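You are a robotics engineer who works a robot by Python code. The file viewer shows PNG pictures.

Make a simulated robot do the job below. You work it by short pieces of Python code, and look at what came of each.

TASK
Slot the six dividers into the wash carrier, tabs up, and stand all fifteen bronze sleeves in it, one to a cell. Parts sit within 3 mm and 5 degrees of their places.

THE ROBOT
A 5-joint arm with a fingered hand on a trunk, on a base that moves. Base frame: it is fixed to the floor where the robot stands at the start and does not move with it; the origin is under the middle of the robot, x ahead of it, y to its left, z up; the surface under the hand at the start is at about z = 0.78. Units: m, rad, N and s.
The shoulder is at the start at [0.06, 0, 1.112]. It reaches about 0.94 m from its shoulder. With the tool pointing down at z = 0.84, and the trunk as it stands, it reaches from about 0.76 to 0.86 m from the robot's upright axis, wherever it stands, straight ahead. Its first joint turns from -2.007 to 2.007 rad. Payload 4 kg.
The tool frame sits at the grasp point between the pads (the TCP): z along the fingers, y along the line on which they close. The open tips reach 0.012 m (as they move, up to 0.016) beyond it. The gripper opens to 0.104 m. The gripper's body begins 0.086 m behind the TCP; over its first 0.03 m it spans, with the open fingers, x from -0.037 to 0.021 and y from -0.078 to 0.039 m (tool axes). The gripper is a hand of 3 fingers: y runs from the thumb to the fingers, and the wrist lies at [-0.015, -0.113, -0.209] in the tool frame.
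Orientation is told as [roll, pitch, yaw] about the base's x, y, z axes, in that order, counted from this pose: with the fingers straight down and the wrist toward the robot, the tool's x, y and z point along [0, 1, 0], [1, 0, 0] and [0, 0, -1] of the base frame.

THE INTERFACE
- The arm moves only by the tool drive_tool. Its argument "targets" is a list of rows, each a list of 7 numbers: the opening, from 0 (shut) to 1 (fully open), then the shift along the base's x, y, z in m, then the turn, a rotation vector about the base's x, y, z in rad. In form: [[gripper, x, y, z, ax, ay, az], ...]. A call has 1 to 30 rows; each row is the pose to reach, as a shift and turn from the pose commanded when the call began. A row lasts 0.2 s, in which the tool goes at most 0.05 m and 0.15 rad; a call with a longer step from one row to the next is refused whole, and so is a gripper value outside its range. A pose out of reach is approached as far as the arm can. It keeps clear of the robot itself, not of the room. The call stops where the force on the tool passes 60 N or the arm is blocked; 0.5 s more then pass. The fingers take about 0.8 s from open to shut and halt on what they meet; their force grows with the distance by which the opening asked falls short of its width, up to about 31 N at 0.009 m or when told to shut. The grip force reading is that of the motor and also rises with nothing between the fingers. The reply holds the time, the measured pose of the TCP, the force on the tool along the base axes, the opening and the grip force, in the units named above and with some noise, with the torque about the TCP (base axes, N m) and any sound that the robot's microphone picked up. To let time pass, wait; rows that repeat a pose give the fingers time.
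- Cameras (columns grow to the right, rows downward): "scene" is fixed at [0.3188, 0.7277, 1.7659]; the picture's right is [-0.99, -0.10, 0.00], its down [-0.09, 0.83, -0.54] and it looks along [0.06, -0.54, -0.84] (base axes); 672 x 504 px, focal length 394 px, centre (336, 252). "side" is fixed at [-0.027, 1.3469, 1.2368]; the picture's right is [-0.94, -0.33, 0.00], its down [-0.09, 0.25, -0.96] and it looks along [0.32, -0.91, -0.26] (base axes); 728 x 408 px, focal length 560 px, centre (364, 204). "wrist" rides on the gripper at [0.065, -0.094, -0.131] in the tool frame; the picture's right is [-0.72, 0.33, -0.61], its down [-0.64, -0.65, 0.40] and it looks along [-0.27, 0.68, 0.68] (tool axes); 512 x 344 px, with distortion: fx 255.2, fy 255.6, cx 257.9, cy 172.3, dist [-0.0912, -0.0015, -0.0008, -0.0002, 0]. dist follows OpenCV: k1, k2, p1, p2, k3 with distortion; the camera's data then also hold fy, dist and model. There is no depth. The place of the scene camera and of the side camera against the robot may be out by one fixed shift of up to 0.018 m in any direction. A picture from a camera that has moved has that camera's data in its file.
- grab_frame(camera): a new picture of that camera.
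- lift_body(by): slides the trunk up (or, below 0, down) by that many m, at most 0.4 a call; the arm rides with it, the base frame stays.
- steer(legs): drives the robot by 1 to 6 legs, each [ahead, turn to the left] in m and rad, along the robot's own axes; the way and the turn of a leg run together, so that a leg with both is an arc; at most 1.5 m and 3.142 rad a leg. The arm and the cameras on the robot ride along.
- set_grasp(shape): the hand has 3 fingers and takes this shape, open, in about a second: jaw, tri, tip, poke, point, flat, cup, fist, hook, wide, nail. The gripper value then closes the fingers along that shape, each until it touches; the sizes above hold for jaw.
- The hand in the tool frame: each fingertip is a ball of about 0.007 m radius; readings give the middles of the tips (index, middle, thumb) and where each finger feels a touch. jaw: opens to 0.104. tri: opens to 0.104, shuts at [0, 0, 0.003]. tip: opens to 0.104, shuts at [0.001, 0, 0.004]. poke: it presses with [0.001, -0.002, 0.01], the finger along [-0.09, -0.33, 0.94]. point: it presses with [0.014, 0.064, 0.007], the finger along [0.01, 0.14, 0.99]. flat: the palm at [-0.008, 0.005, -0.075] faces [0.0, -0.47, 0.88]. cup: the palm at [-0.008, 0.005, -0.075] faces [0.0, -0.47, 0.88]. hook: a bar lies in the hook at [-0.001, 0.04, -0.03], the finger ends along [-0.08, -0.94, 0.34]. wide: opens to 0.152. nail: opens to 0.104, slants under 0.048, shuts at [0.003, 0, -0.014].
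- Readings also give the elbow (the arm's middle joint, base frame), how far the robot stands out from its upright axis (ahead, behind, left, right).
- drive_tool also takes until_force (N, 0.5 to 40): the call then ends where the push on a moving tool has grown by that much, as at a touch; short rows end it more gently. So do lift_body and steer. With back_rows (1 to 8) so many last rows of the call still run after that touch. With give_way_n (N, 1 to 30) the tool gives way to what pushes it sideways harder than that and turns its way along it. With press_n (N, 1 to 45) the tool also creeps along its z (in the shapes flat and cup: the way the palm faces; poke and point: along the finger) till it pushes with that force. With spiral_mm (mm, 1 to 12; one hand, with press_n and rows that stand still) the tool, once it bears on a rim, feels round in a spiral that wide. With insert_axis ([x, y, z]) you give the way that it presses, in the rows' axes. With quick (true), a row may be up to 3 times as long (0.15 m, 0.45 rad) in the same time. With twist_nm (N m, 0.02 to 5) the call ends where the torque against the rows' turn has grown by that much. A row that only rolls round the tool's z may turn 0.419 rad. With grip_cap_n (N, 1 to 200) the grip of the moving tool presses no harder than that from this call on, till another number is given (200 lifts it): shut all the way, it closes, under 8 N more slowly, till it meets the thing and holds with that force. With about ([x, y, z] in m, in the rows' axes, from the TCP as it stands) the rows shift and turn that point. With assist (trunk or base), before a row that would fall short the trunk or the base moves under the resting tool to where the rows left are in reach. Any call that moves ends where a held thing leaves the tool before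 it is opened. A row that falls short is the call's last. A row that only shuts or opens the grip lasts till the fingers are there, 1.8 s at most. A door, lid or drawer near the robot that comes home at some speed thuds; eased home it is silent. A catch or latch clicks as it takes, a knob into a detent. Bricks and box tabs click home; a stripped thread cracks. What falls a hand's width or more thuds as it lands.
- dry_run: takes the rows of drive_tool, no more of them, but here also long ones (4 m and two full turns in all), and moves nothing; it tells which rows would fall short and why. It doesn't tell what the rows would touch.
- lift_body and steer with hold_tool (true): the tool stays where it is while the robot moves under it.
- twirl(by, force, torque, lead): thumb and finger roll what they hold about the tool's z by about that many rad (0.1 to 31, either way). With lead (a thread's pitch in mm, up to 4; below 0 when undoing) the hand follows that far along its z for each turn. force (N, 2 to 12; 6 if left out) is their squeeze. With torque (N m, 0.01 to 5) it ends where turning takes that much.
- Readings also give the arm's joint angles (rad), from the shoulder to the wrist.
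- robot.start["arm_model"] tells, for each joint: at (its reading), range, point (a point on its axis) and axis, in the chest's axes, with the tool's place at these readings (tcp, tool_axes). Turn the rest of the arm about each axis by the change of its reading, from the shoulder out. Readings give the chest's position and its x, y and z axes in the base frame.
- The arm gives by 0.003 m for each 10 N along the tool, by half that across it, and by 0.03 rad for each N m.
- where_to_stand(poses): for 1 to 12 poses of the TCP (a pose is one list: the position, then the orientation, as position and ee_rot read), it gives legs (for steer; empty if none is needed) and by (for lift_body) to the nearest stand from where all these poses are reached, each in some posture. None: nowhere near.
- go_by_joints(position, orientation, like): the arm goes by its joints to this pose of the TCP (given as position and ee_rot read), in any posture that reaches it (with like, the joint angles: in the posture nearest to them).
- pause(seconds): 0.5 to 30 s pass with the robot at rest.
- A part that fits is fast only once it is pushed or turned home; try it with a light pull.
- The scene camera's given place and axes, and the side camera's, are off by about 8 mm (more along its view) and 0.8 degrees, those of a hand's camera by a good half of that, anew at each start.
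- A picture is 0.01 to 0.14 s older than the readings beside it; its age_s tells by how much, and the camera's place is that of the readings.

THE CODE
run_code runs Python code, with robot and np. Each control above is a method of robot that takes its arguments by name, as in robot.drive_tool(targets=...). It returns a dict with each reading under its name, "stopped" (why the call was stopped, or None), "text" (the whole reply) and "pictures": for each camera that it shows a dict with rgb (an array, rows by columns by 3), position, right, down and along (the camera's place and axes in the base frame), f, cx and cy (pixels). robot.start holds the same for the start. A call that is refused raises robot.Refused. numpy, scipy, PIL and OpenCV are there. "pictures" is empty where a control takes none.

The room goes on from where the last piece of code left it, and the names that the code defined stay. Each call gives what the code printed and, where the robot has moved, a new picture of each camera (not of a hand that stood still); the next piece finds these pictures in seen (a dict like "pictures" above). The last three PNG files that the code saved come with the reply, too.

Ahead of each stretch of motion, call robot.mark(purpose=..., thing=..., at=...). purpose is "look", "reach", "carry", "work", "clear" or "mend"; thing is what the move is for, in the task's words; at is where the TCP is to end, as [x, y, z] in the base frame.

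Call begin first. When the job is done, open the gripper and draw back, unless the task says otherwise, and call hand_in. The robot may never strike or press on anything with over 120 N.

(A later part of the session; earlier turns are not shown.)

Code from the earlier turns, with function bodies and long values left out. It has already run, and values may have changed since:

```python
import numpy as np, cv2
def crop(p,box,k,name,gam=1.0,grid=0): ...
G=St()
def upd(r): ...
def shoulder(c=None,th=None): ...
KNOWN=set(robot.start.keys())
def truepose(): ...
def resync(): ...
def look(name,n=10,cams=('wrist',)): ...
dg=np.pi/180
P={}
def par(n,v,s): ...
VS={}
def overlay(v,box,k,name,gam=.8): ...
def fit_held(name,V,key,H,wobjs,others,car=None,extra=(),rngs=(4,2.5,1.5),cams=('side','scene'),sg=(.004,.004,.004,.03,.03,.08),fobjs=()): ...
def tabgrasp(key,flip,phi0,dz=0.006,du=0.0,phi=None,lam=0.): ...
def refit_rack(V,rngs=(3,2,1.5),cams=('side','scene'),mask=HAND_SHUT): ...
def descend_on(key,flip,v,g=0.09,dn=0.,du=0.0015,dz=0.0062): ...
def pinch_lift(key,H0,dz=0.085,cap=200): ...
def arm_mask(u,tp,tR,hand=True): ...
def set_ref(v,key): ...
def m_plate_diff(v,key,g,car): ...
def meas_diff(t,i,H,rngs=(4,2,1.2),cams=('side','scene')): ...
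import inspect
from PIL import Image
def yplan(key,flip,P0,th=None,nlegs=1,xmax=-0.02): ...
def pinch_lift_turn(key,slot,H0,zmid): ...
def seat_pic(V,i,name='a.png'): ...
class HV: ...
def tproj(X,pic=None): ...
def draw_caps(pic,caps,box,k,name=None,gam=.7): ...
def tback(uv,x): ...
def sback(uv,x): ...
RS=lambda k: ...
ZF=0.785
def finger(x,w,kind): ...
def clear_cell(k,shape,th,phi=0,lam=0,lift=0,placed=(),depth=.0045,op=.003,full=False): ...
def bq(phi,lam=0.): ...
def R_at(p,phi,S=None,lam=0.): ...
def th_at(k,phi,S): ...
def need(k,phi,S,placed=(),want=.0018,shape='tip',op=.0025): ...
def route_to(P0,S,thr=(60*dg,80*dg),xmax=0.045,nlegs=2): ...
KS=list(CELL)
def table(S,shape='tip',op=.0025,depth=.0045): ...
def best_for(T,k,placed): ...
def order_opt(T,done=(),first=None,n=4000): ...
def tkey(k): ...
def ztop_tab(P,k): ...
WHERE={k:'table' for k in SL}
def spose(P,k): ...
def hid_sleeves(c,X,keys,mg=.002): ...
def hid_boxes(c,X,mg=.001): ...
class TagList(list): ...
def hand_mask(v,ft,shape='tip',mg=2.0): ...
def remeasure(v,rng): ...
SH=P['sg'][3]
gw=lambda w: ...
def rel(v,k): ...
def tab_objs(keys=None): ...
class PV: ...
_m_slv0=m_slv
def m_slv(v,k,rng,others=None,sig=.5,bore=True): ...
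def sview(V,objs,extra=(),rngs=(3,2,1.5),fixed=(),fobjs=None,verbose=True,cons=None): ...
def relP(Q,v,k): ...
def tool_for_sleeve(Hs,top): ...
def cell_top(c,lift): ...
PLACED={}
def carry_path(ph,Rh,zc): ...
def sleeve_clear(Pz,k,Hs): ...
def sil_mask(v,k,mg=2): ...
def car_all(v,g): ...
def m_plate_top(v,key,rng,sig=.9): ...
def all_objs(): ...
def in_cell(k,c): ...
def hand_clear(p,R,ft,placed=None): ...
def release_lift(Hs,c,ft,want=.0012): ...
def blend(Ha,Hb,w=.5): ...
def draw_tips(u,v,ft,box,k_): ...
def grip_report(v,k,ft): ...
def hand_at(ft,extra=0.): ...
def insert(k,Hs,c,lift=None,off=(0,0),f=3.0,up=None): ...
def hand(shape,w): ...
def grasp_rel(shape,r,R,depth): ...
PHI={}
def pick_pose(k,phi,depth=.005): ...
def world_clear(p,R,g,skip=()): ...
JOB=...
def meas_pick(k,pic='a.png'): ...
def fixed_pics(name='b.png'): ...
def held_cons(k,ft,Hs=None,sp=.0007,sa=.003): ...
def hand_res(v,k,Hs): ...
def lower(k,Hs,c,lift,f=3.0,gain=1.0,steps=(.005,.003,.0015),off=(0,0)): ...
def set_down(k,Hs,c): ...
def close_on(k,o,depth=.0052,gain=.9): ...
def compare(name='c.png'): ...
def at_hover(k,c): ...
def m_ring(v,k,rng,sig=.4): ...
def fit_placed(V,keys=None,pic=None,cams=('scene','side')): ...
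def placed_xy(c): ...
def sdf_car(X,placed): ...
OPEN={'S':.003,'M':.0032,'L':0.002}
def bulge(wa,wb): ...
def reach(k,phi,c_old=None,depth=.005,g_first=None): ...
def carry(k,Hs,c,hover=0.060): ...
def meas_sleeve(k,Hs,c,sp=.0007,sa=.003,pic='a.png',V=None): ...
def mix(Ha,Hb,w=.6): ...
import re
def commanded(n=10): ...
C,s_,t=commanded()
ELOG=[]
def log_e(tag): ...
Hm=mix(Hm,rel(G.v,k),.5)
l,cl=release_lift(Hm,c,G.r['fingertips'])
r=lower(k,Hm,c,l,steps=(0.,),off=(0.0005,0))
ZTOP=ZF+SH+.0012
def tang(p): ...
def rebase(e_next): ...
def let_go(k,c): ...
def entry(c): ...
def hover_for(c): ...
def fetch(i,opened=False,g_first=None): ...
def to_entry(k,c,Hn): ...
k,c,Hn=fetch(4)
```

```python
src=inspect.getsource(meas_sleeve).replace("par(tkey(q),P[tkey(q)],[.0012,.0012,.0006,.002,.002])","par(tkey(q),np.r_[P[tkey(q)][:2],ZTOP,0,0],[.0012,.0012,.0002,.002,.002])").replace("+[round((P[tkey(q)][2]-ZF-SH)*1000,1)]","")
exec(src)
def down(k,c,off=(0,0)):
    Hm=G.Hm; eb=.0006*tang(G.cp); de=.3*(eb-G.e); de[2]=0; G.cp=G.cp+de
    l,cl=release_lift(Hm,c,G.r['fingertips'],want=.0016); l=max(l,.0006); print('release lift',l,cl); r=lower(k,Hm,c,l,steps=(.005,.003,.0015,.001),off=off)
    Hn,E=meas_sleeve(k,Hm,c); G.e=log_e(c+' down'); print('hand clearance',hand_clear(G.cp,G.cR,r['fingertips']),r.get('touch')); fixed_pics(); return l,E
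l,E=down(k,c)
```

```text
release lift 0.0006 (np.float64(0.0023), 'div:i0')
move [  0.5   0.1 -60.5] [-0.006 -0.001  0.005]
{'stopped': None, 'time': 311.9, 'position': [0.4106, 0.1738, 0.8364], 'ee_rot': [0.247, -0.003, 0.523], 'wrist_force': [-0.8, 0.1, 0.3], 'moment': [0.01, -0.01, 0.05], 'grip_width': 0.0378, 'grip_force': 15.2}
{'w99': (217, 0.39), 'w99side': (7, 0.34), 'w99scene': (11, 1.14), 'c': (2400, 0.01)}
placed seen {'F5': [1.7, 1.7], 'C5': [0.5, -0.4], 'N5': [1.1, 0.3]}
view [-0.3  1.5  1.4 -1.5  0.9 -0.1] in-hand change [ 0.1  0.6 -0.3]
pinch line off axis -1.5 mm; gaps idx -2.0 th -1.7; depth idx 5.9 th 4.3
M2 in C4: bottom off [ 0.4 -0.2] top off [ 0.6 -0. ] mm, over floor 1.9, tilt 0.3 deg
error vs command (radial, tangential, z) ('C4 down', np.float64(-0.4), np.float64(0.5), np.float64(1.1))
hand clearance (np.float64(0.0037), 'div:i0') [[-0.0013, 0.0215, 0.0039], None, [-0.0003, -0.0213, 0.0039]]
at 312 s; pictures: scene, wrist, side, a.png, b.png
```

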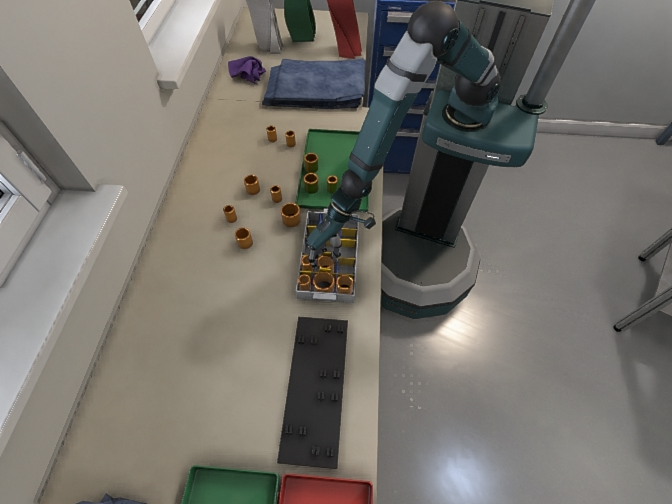

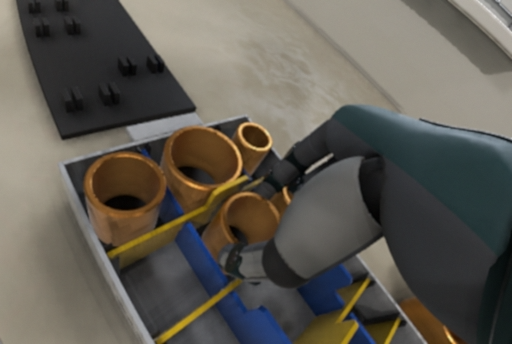

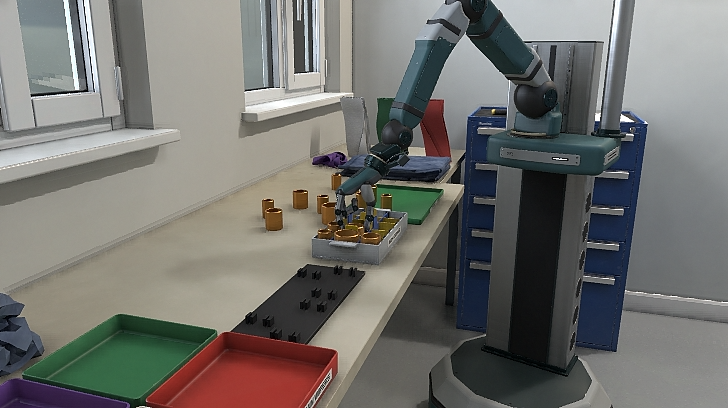

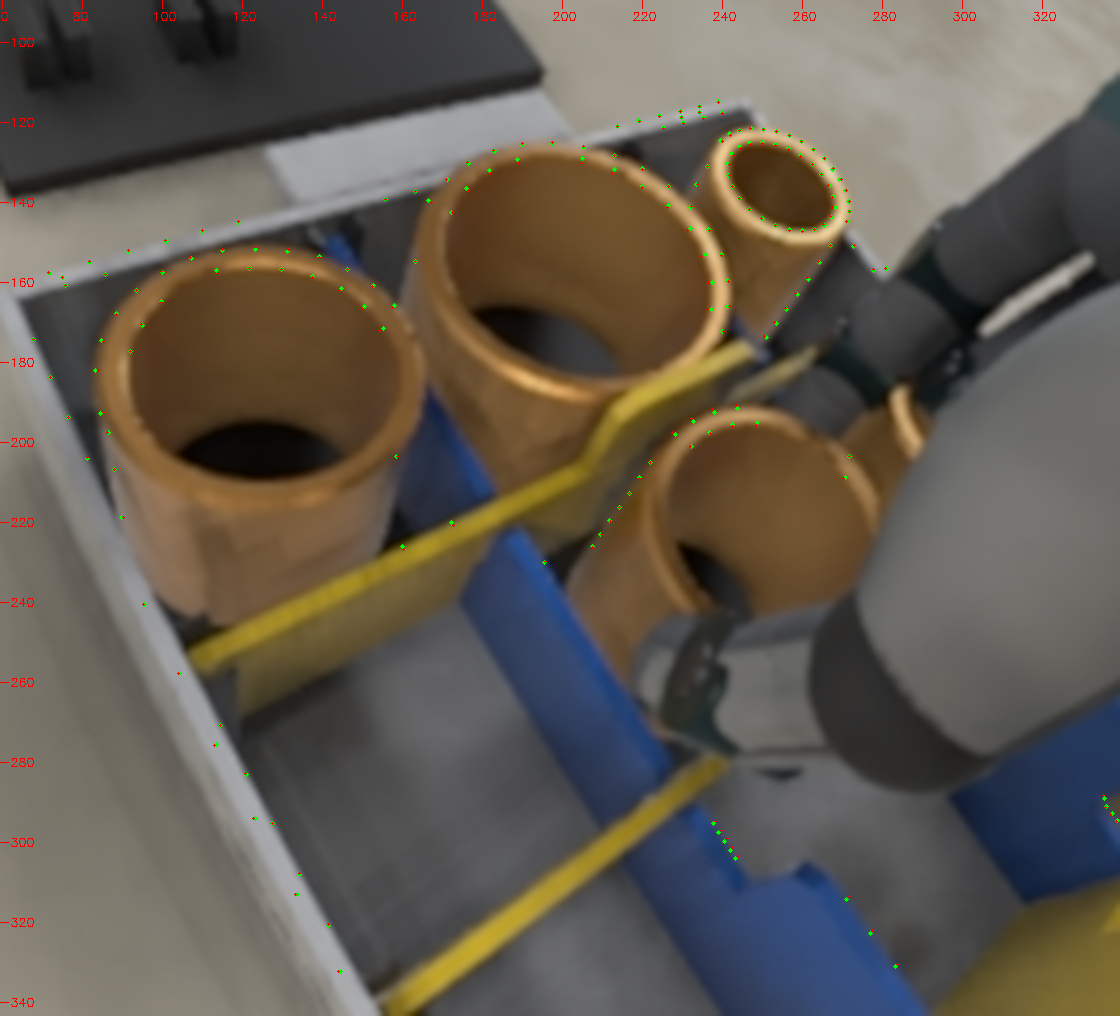

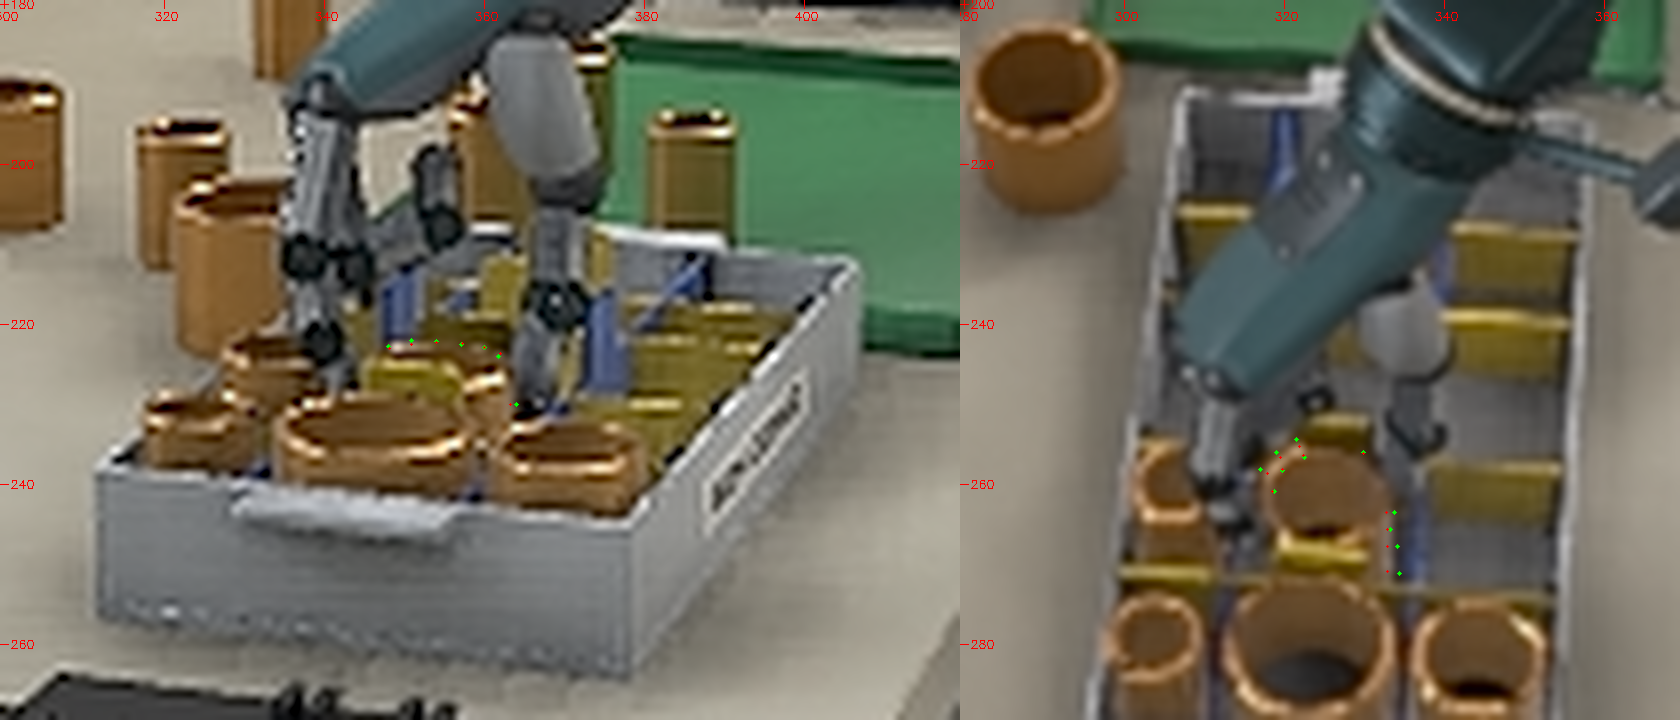

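```python
exec(inspect.getsource(fetch).replace('-.0011*tang','-.0005*tang')) if False else None
def fetch(i,opened=False,g_first=None):
    k0,c0_=JOB[i-1]; k,c=JOB[i]
    if not opened: let_go(k0,c0_)
    rebase(-.0004*tang(P[k])); r=reach(k,PHI[c],c0_,g_first=g_first); assert not r['stopped']
    o=meas_pick(k,pic=None); log_e(k+' pick'); G.Vp=G.V; keep={q:P[tkey(q)].copy() for q in PLACED.values()}; fit_placed(G.Vp)
    for q in keep: P[tkey(q)]=keep[q]
    assert abs(o[0])<.005 and o[1].min()>0
    Hs,o=close_on(k,o); G.Hs=Hs; assert abs(o[0])<.0025 and o[2].min()>.0035
    rebase(.0006*tang(cell_top(c,0))); r=carry(k,Hs,c,hover=hover_for(c)); assert not r['stopped']
    k,c,Hn=at_hover(k,c); G.e=log_e(c+' hover'); return k,c,Hn
k,c,Hn=fetch(5); E=to_entry(k,c,Hn)
```

```text
open 0.0451 [[-0.0012, 0.0295, 0.0038], [-0.0087, -0.0042, -0.0528], [0.0002, -0.0308, 0.0024]] touch None {}
16 rows; clear [(5, 'tab'), (7, 'tab'), (9, 'M3'), (6, 'M3'), (6, 'M3')] elbow 2.34
{'stopped': None, 'time': 316.6, 'position': [0.5091, -0.2204, 0.8326], 'ee_rot': [-0.133, -0.002, 0.262], 'wrist_force': [0.4, -0.7, 0.9], 'moment': [0.02, -0.05, 0.02], 'grip_width': 0.0538, 'grip_force': 0.1}
[[0.0002, 0.0339, 0.0039], [-0.0087, -0.0041, -0.047], [-0.0004, -0.0343, 0.0026]] None
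{'w100': (168, 0.38)}
view [-0.9 -0.5 -0.9 -0.5 -0.  -1.7] eb [0.0002] sleeve [-0.2  0.5] landing [0.9 1.2 0.4]
pinch line off axis -0.1 mm; gaps idx 6.4 th 5.0; depth idx 5.5 th 4.2
error vs command (radial, tangential, z) ('M3 pick', np.float64(1.4), np.float64(0.7), np.float64(0.2))
{'plscene': (117, 0.32), 'plside': (100, 0.3)}
{'F5:S1': [0.6, 1.6], 'C5:L1': [0.0, 0.3], 'N5:M1': [1.2, 0.1], 'F4:S2': [0.2, -1.9], 'C4:M2': [0.5, -0.1]}
correction [-0.9 -0.4 -1. ] not needed
None 0.0375 15.9 [-0.2, 0.6, -0.5] [[0.0011, 0.0267, 0.0038], [-0.0092, -0.0039, -0.0563], [0.0003, -0.0272, 0.0037]] [[0.0008, 0.0226, 0.0038], None, [-0.0001, -0.0219, 0.0027]]
view [-0.4  0.2 -0.9 -0.4  0.6 -2.2] moved [ 0.4 -0.9 -0.4  0.3  0.1] landing [-0.2 -0.4 -0.3]
pinch line off axis -1.5 mm; gaps idx -1.2 th -1.6; depth idx 5.4 th 5.2
14 rows, clearance 0.0163 elbow 2.07 2.36
{'stopped': None, 'time': 321.7, 'position': [0.3508, 0.1707, 0.8889], 'ee_rot': [-0.136, -0.007, 1.135], 'wrist_force': [-0.8, -0.1, -2.5], 'moment': [0.01, 0.01, -0.04], 'grip_width': 0.0375, 'grip_force': 15.8}
[[0.0011, 0.0267, 0.0038], [-0.0082, -0.0012, -0.0592], [0.0009, -0.0276, 0.0033]] [[0.0006, 0.022, 0.0038], None, [0.0013, -0.0227, 0.0032]]
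{'w102': (173, 0.3), 'w102side': (12, 0.45), 'w102scene': (13, 0.51), 'c': (2400, 0.0)}
placed seen {'C5': [0.3, -0.0], 'N5': [1.6, 0.4]}
view [ 0.7  1.  -0.3 -1.1 -3.8 -1. ] in-hand change [ 0.4  0.3 -0.3]
pinch line off axis -1.3 mm; gaps idx -1.5 th -0.9; depth idx 5.6 th 5.2
M3 in N4: bottom off [-1.1  0. ] top off [-1.3 -0. ] mm, over floor 54.7, tilt 0.2 deg
landing [-1.  -0.5 -1.6]
outline change px {}
release (np.float64(0.002), (np.float64(0.0013), 'rib:t0'))
error vs command (radial, tangential, z) ('N4 hover', np.float64(-1.0), np.float64(1.6), np.float64(-1.5))
move [  0.3   0.1 -10.1] [-0.001  0.004 -0.001]
{'stopped': None, 'time': 322.8, 'position': [0.3526, 0.1709, 0.8802], 'ee_rot': [-0.14, -0.006, 1.135], 'wrist_force': [-0.1, 0.3, -0.9], 'moment': [-0.01, 0.02, 0.01], 'grip_width': 0.0375, 'grip_force': 16.1}
{'w103': (174, 0.34), 'w103side': (10, 0.79), 'w103scene': (13, 0.2), 'c': (2400, 0.01)}
placed seen {'C5': [0.5, -0.1], 'N5': [1.8, 0.5]}
view [-1.2  2.3 -0.8 -0.9 -3.1 -0.3] in-hand change [ 0.7  0.3 -0.5]
pinch line off axis -1.0 mm; gaps idx -1.5 th -0.9; depth idx 5.7 th 5.2
M3 in N4: bottom off [-0.2  0. ] top off [-0.5 -0.1] mm, over floor 45.8, tilt 0.4 deg
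error vs command (radial, tangential, z) ('N4 entry', np.float64(-0.9), np.float64(0.9), np.float64(-0.4))
at 323 s; pictures: scene, wrist, side, c.png, a.png, b.png
```

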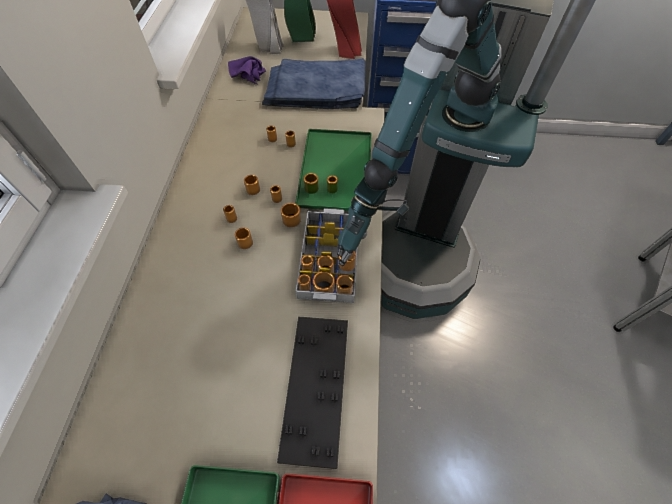

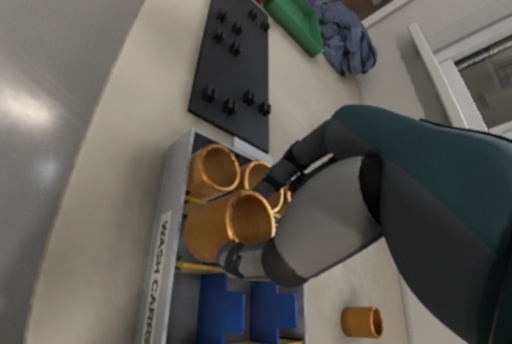

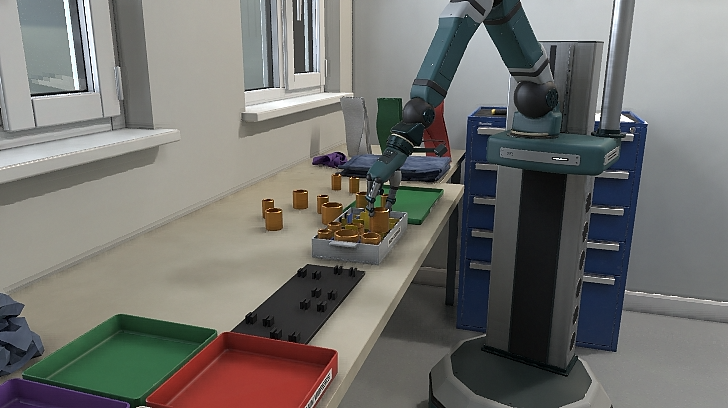

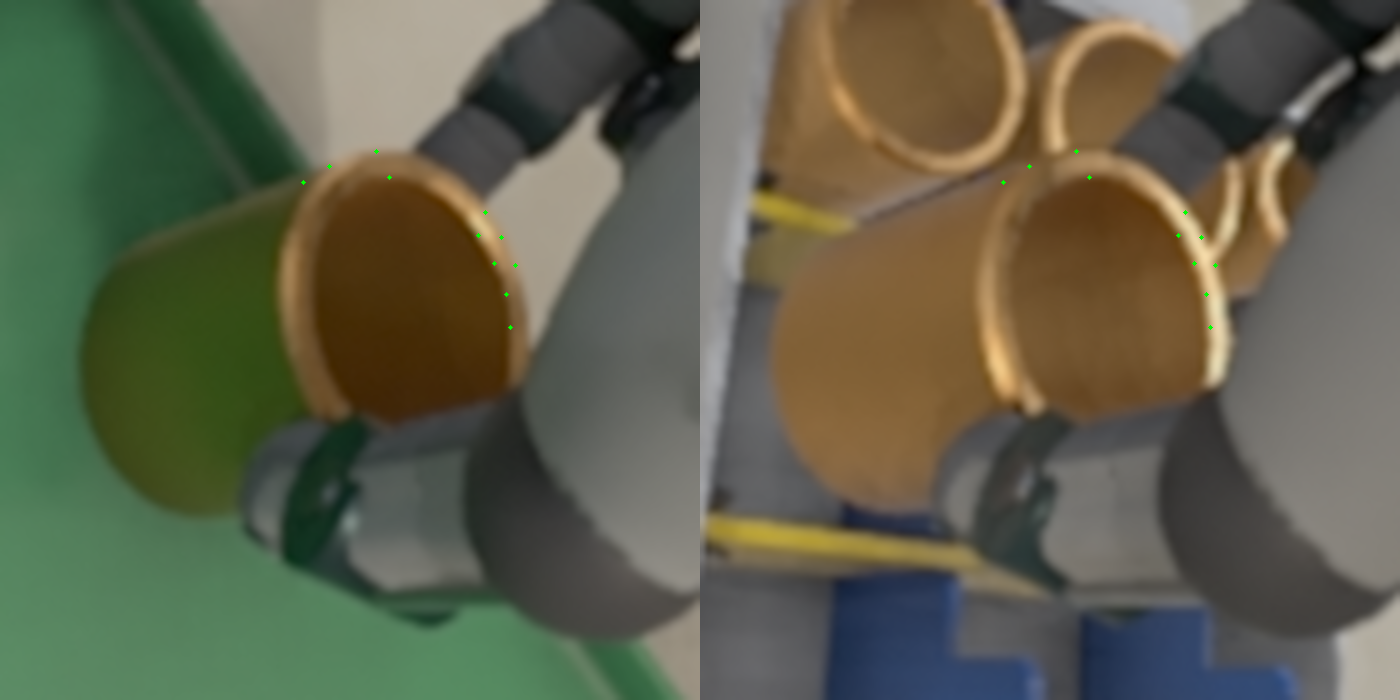

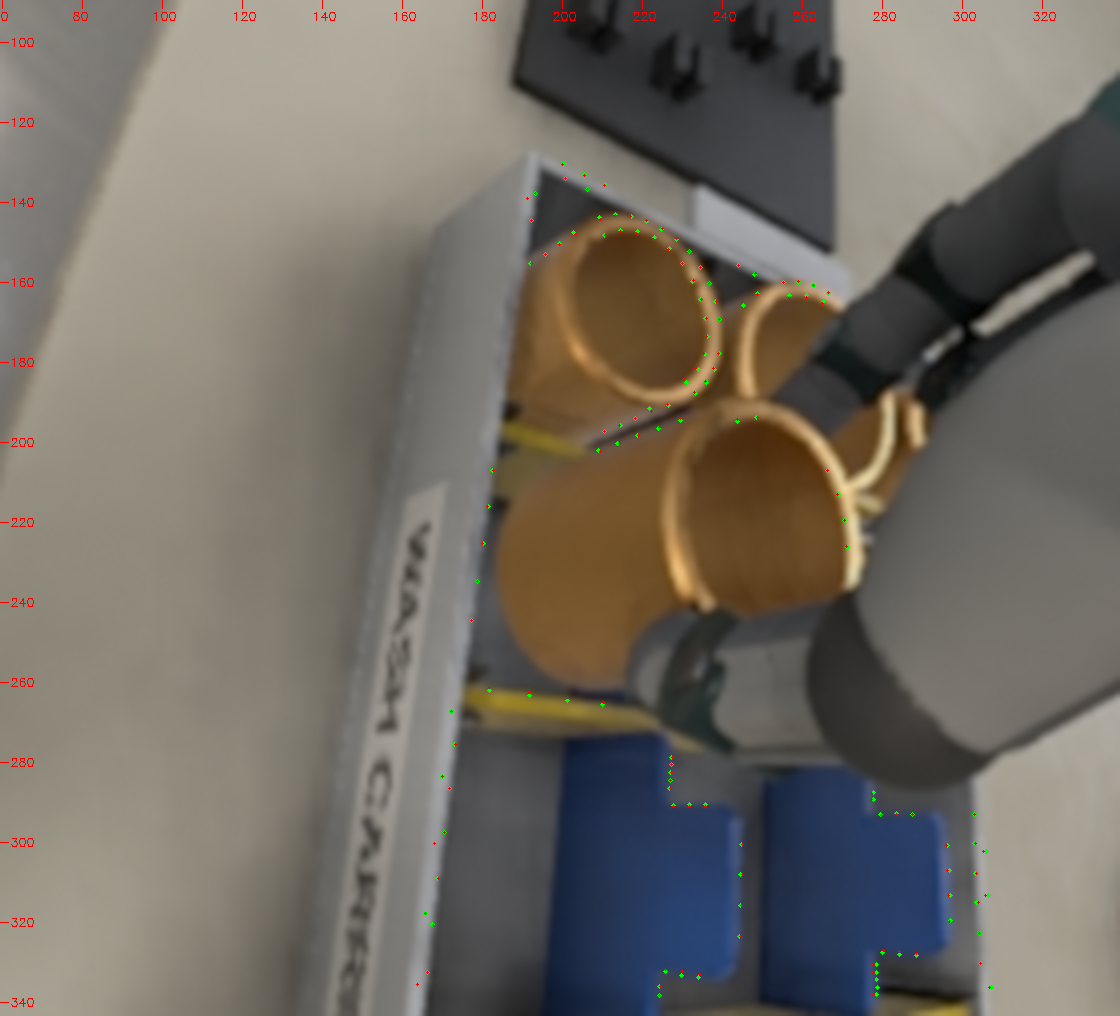

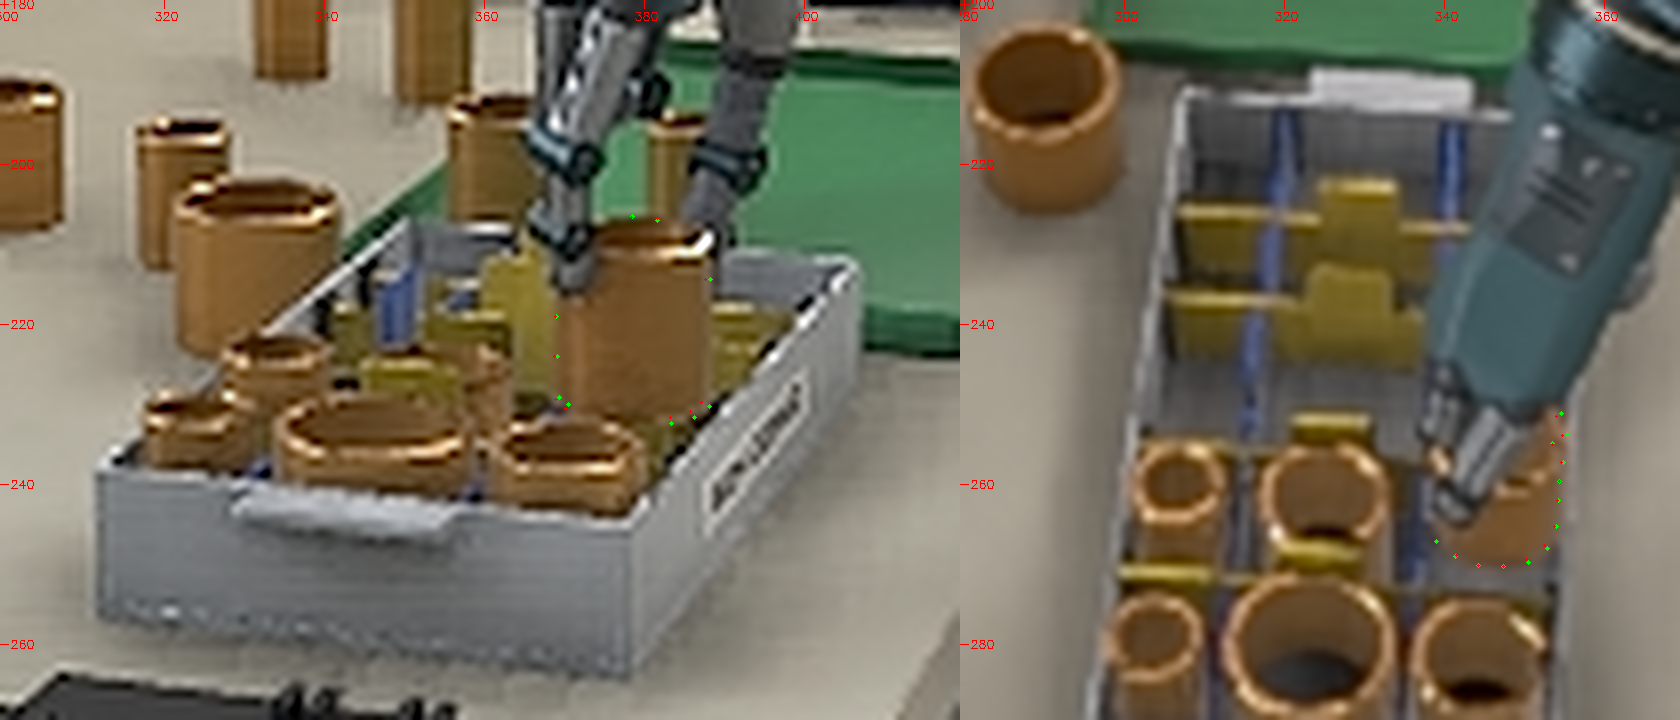

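```python
_m_slv1=_m_slv0
def _m_slv0(v,k,rng,others=None,sig=.5,bore=True):
    ex=0.0013 if (WHERE[k]=='free' and spose(P,k)[0][2]>0.84) else 0.
    g0=P['sg'].copy(); P['sg']=g0+[0,0,0,ex,0]; n0=len(v.meas)
    try: _m_slv1(v,k,rng,others,sig,bore)
    finally: P['sg']=g0
    if ex:
        for i in range(n0,len(v.meas)):
            f=v.meas[i][0]; v.meas[i]=((lambda Q,f=f:f({**{a:Q[a] for a in('sb','hb',tkey(k))},'sg':Q['sg']+[0,0,0,ex,0]})),)+v.meas[i][1:]
Hn2,E=meas_sleeve(k,G.Hs,c,V=G.V,pic='c.png'); G.Hm=mix(G.Hm,Hn2,.4)
l,E=down(k,c)
```

```text
{'w104': (183, 0.3), 'w104side': (10, 0.25), 'w104scene': (13, 0.28), 'c': (2400, 0.03)}
placed seen {'C5': [0.7, -0.1], 'N5': [1.9, 0.5]}
view [-1.3  2.2 -0.7 -0.5 -2.8 -0.1] in-hand change [ 1.4 -0.7  0.4]
pinch line off axis -0.5 mm; gaps idx -0.6 th -1.9; depth idx 4.7 th 4.4
M3 in N4: bottom off [-1.2 -0.7] top off [-1.5 -0.8] mm, over floor 44.9, tilt 0.3 deg
release lift 0.002 (np.float64(0.0018), 'rib:t0')
move [  0.6   0.4 -43.4] [-0.003  0.006 -0.001]
{'stopped': None, 'time': 325.2, 'position': [0.3515, 0.1705, 0.8359], 'ee_rot': [-0.136, 0.005, 1.135], 'wrist_force': [1.2, -0.1, -0.5], 'moment': [0.02, -0.05, 0.0], 'grip_width': 0.0375, 'grip_force': 16.1}
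{'w105': (123, 0.41), 'w105side': (2, 0.32), 'w105scene': (5, 0.55), 'c': (2400, 0.01)}
placed seen {'C5': [0.6, -0.0], 'N5': [2.3, 0.6]}
view [-2.4  0.4 -0.5  0.6 -2.5 -1.5] in-hand change [-0.4  0.4 -0.4]
pinch line off axis -1.3 mm; gaps idx -1.5 th -0.9; depth idx 5.8 th 5.3
M3 in N4: bottom off [-0.8 -0.5] top off [-0.8 -0.2] mm, over floor 1.7, tilt 0.4 deg
error vs command (radial, tangential, z) ('N4 down', np.float64(-1.7), np.float64(1.7), np.float64(-1.1))
hand clearance (np.float64(0.0008), 'rib:t0') [[0.001, 0.022, 0.0041], None, [0.0014, -0.0215, 0.0031]]
at 325 s; pictures: scene, wrist, side, c.png, a.png, b.png
```

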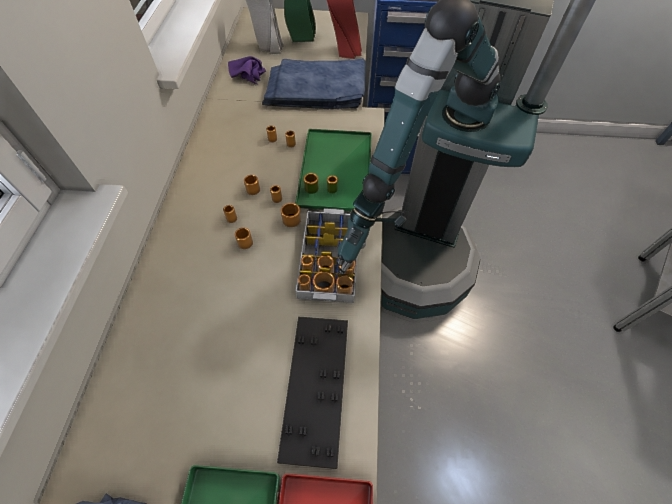

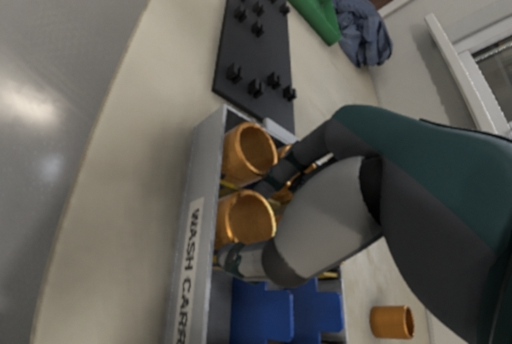

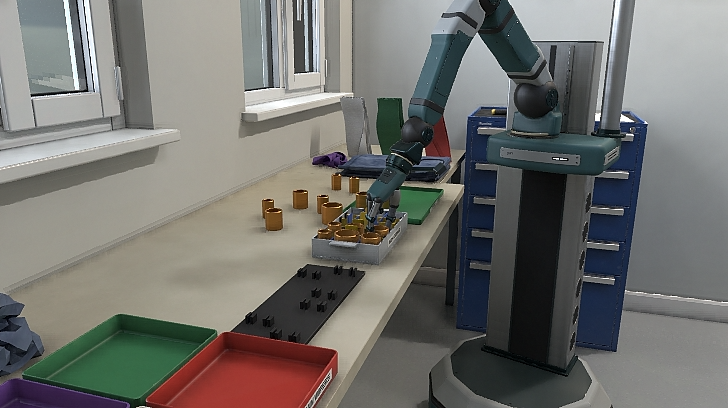

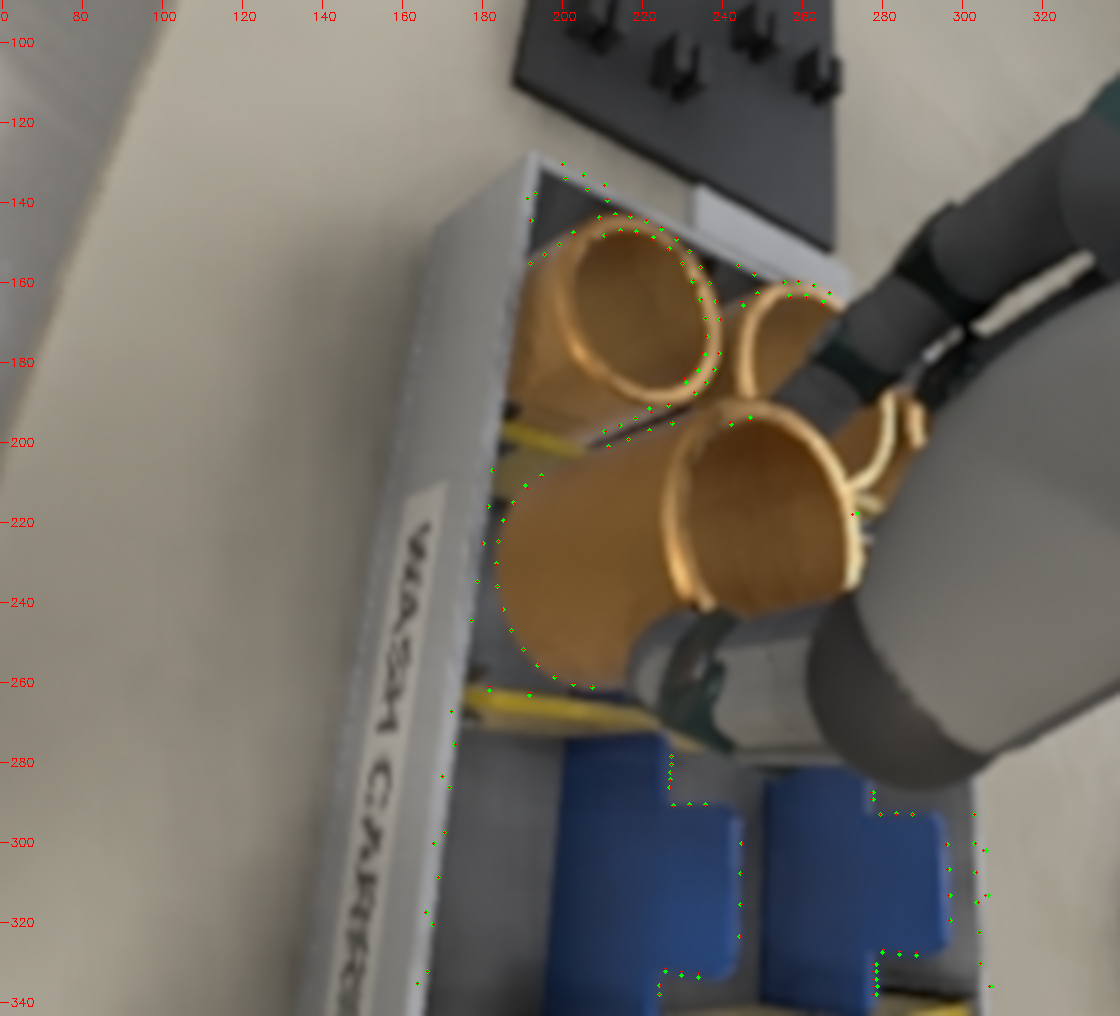

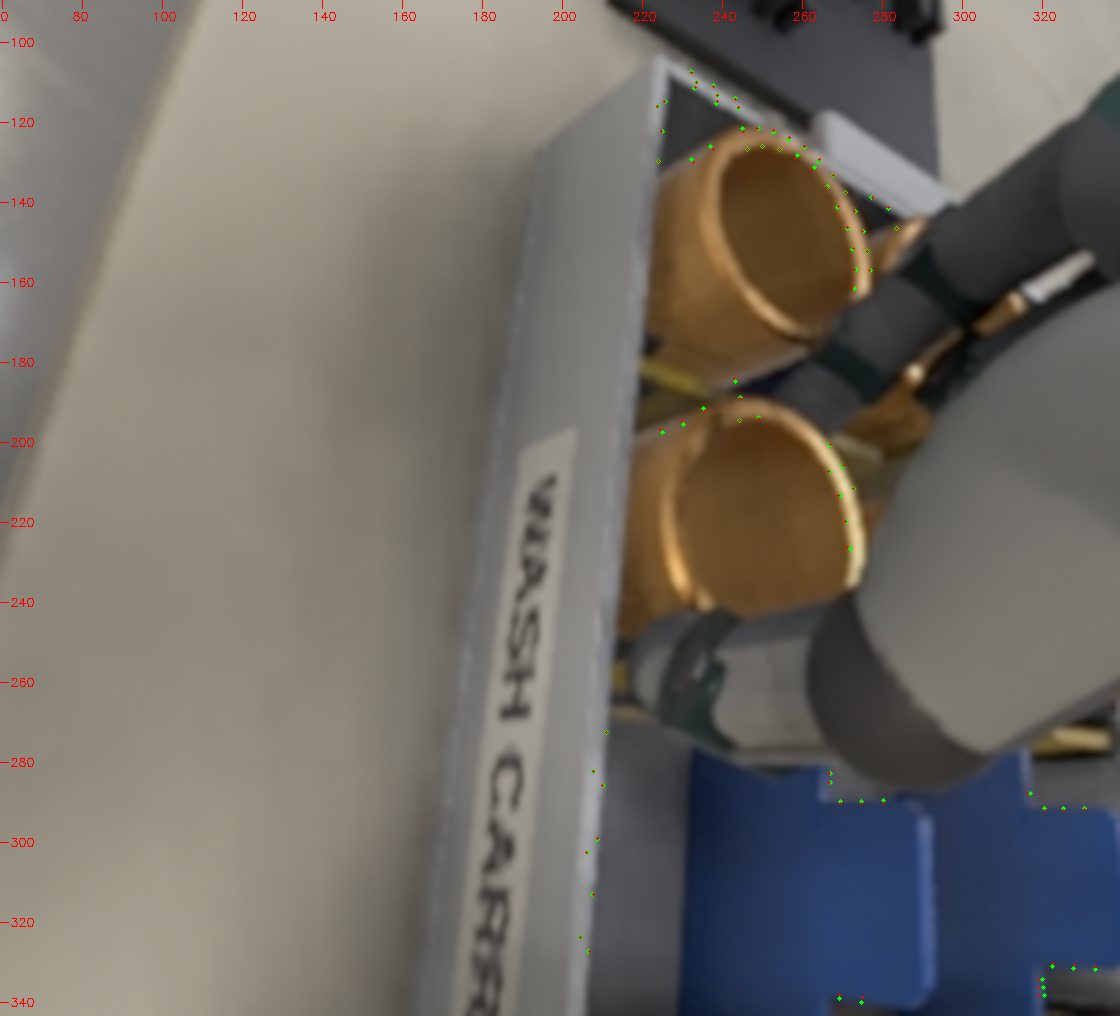

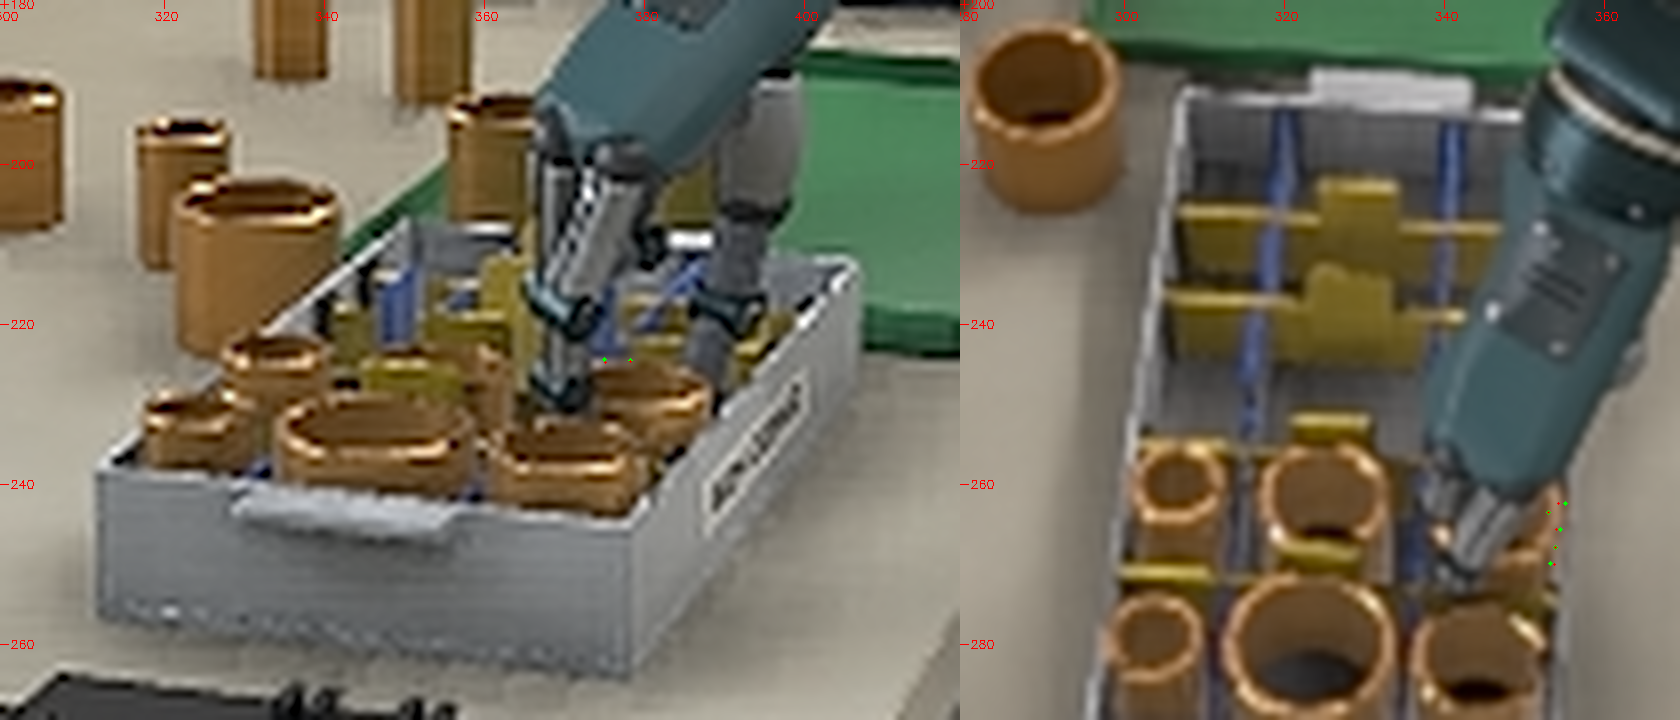

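```python
PH=np.arange(-32,26.1,2)*dg; LF=np.arange(.001,.0101,.001)
TB=table(shoulder(),op=.0033,depth=.005)
done=[c_ for _,c_ in JOB[:6]]
for i,(q,c_) in enumerate(JOB[6:]):
    pl=[x for _,x in JOB[:6+i]]; b=best_for(TB,c_,pl); A=TB[c_][:,:,[0]+[1+KS.index(x) for x in pl]].min(2)
    print(c_,'phi',round(b[1]/dg),'lift',b[2],'clear',round(b[3]*1000,1),'| clear at lift 2,4,6:',[(round(f/dg),(A[j,[1,3,5]]*1000).round(1).tolist()) for j,f in enumerate(PH) if abs(f-b[1])<7*dg])
```

```text
F3 phi -30 lift 0.003 clear 2.1 | clear at lift 2,4,6: [(-32, [1.8, 2.6, 3.5]), (-30, [1.8, 2.4, 3.4]), (-28, [1.5, 2.2, 3.2]), (-26, [1.2, 2.0, 3.0]), (-24, [0.9, 1.7, 2.8])]
C3 phi 0 lift 0.001 clear 2.7 | clear at lift 2,4,6: [(-6, [-0.7, -0.6, -0.6]), (-4, [1.0, 1.0, 1.0]), (-2, [2.7, 2.7, 2.7]), (0, [3.1, 3.1, 3.1]), (2, [1.3, 1.5, 1.5]), (4, [-0.5, -0.1, -0.1]), (6, [-2.4, -1.7, -1.7])]
N3 phi -12 lift 0.002 clear 1.9 | clear at lift 2,4,6: [(-18, [-1.2, -0.1, 1.4]), (-16, [-0.3, 0.7, 2.0]), (-14, [0.7, 1.6, 2.8]), (-12, [1.9, 2.7, 3.8]), (-10, [1.8, 3.6, 5.0]), (-8, [1.3, 3.2, 5.2]), (-6, [1.0, 3.0, 5.0])]
C2 phi 18 lift 0.001 clear 2.4 | clear at lift 2,4,6: [(12, [1.3, 2.1, 2.1]), (14, [1.8, 2.7, 2.9]), (16, [2.2, 3.1, 3.6]), (18, [2.7, 3.5, 4.3]), (20, [3.1, 3.9, 4.9]), (22, [3.5, 4.2, 5.2]), (24, [3.9, 4.5, 5.4])]
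F2 phi -18 lift 0.004 clear 2.1 | clear at lift 2,4,6: [(-24, [0.5, 2.5, 4.4]), (-22, [0.3, 2.3, 4.3]), (-20, [0.2, 2.2, 4.2]), (-18, [0.2, 2.1, 3.7]), (-16, [0.1, 1.6, 3.3]), (-14, [-0.5, 1.1, 2.9]), (-12, [-1.0, 0.7, 2.5])]
N2 phi -10 lift 0.002 clear 2.1 | clear at lift 2,4,6: [(-16, [-0.9, -0.0, 1.3]), (-14, [0.1, 0.9, 2.1]), (-12, [1.2, 1.9, 3.0]), (-10, [2.1, 3.1, 4.1]), (-8, [1.9, 3.7, 4.4]), (-6, [1.5, 3.3, 4.4]), (-4, [1.2, 3.1, 4.9])]
C1 phi 10 lift 0.001 clear 2.4 | clear at lift 2,4,6: [(4, [1.3, 3.2, 5.2]), (6, [1.8, 3.6, 5.5]), (8, [2.5, 4.2, 6.0]), (10, [3.3, 4.9, 6.6]), (12, [3.4, 5.4, 7.3]), (14, [3.4, 5.4, 7.4]), (16, [3.4, 5.4, 7.4])]
F1 phi -18 lift 0.005 clear 2.1 | clear at lift 2,4,6: [(-24, [-1.2, 0.4, 1.6]), (-22, [-1.0, 0.9, 2.4]), (-20, [-0.9, 1.0, 2.9]), (-18, [-0.6, 1.2, 3.0]), (-16, [-0.9, 0.8, 2.6]), (-14, [-1.3, 0.5, 2.3]), (-12, [-1.7, 0.2, 2.1])]
N1 phi -2 lift 0.006 clear 2.7 | clear at lift 2,4,6: [(-8, [-1.4, 0.6, 2.6]), (-6, [-1.4, 0.6, 2.6]), (-4, [-1.1, 0.8, 2.7]), (-2, [-1.2, 0.7, 2.7]), (0, [-1.4, 0.6, 2.6]), (2, [-1.4, 0.6, 2.6]), (4, [-1.4, 0.6, 2.6])]
at 325 s; pictures: none, as the robot has not moved
```

```python
PHI.update({'F3':-29*dg,'C3':-0.8*dg,'N3':-10.5*dg,'C2':20*dg,'F2':-20*dg,'N2':-9*dg,'C1':12*dg,'F1':-18*dg,'N1':-3*dg})
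k,c,Hn=fetch(6); E=to_entry(k,c,Hn)
```

```text
open 0.045 [[0.0006, 0.0292, 0.004], [-0.0082, -0.0012, -0.0592], [0.0016, -0.0285, 0.0029]] touch [[0.0056, 0.0362, -0.0012], None, [0.003, -0.0319, 0.0083]] {}
21 rows; clear [(5, 'N5'), (8, 'N5'), (8, 'S3'), (6, 'S3'), (6, 'S3')] elbow 2.27
{'stopped': None, 'time': 330.8, 'position': [0.6702, -0.3548, 0.8298], 'ee_rot': [-0.498, 0.01, 0.449], 'wrist_force': [-0.4, -0.2, 0.2], 'moment': [0.02, 0.01, -0.02], 'grip_width': 0.0427, 'grip_force': 0.0}
[[-0.0003, 0.0297, 0.0044], [-0.0089, -0.0039, -0.047], [0.0008, -0.0302, 0.0034]] None
{'w106': (105, 0.48)}
view [-0.6 -1.5 -1.2 -1.5 -2.3  0.5] eb [0.0002] sleeve [-0.6 -0.1] landing [ 1.7 -2.5  0.4]
pinch line off axis 3.2 mm; gaps idx 8.0 th 7.2; depth idx 6.1 th 5.2
error vs command (radial, tangential, z) ('S3 pick', np.float64(2.4), np.float64(-2.6), np.float64(-0.0))
{'plscene': (143, 0.35), 'plside': (123, 0.3)}
{'F5:S1': [0.7, 1.6], 'C5:L1': [0.0, 0.3], 'N5:M1': [1.1, 1.3], 'F4:S2': [0.2, -1.9], 'C4:M2': [0.5, -0.1], 'N4:M3': [-0.8, 0.1]}
correction [-2.1  2.6 -0. ] used
None 0.0283 8.6 [0.9, 0.4, -0.6] [[0.0001, 0.0231, 0.0038], [-0.0088, -0.0039, -0.0519], [0.0003, -0.0188, 0.0032]] [[0.0001, 0.0195, 0.0041], None, [-0.0011, -0.0134, 0.003]]
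view [-0.2 -1.  -0.3 -0.8 -2.6  0.3] moved [ 0.8 -0.9 -0.4  1.7 -0.8] landing [-1.6  0.7  0.2]
pinch line off axis -2.3 mm; gaps idx -0.8 th -2.1; depth idx 5.0 th 4.4
16 rows, clearance 0.016 elbow 1.82 2.18
{'stopped': 'stopped in row 4: the held thing left the tool; the commanded pose is ', 'time': 333.7, 'position': [0.663, -0.3471, 0.8822], 'ee_rot': [-0.498, 0.0, 0.455], 'wrist_force': [0.0, -0.1, -0.1], 'moment': [-0.02, 0.0, -0.01], 'grip_width': 0.0084, 'grip_force': 0.1}
[[0.0011, 0.0131, 0.0045], [-0.0092, -0.0042, -0.0466], [0.0002, -0.0121, 0.0022]] None
Traceback (most recent call last):
  File "code149", line 2, in <module>
    k,c,Hn=fetch(6); E=to_entry(k,c,Hn)
           ~~~~~^^^
  File "code146", line 10, in fetch
    rebase(.0006*tang(cell_top(c,0))); r=carry(k,Hs,c,hover=hover_for(c)); assert not r['stopped']
                                                                                  ^^^^^^^^^^^^^^^^
AssertionError
at 334 s; pictures: scene, wrist, side
```

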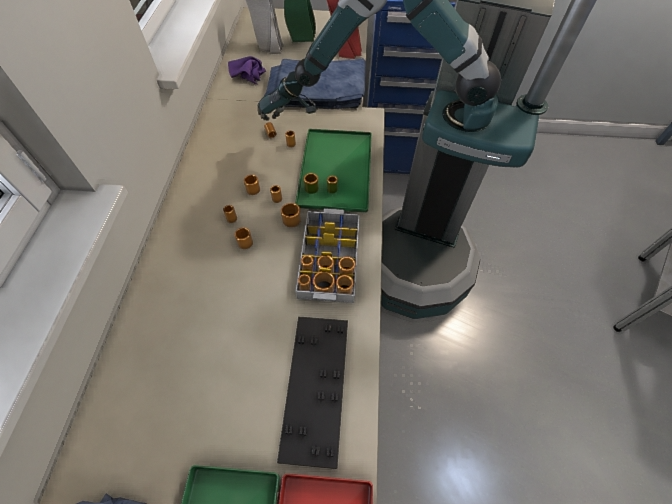

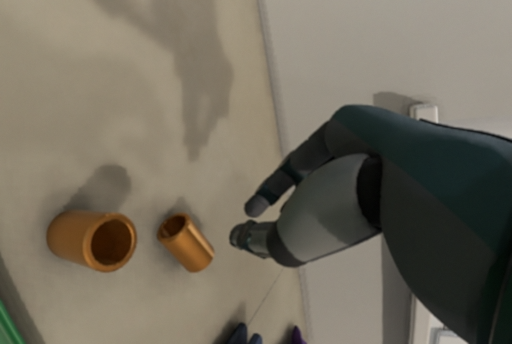

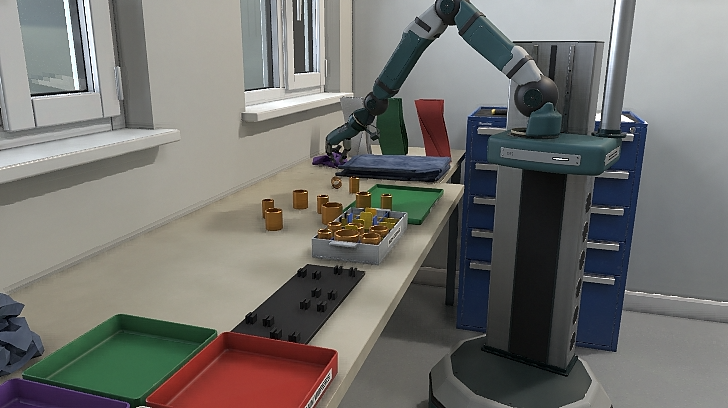

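```python
print(G.r['text']); resync()
V=look('fallen',12,('wrist','side','scene'))
crop(V['wrist'],(30,160,290,300),5,'a.png',gam=.8,grid=20)
Image.fromarray(np.hstack([crop(V['scene'],(245,105,315,160),12,None,gam=.8,grid=10),crop(V['side'],(315,155,385,210),12,None,gam=.8,grid=10)])).save('b.png')
box=(170,160,310,300); Va=[x for x in G.views if x['name']=='atS3'][-1]; Image.fromarray(np.hstack([overlay(VS['w106'],box,5,None),overlay(G.vp,box,5,None)])).save('c.png')
```

```text
time: 333.7
position: [0.663, -0.3471, 0.8822]
ee_rot: [-0.498, 0.0, 0.455]
wrist_force: [0.0, -0.1, -0.1]
moment: [-0.02, 0.0, -0.01]
grip_width: 0.0084
grip_force: 0.1
shape: tip
fingertips: [[0.0011, 0.0131, 0.0045], [-0.0092, -0.0042, -0.0466], [0.0002, -0.0121, 0.0022]]
joint angles: [1.424, 0.7, 0.0, 1.854, 0.0, -0.206, -0.737]
elbow: [0.2966, -0.2935, 1.3476]
joints allow a turn about the tool's z of: [0.0, 0.0]
trunk travel left (down, up): [-0.625, 0.365]
robot x, y, heading: [0.0342, -0.3227, 1.315]
stands out: [0.286, 0.286, 0.326, 0.649]
chest position: [0.0367, -0.3249, 1.111]
chest axes: [[0.2532, 0.9674, 0.0], [-0.9674, 0.2532, -0.0003], [-0.0003, 0.0001, 1.0]]
stopped in row 4: the held thing left the tool; the commanded pose is now the measured one
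at 334 s; pictures: a.png, b.png, c.png
```

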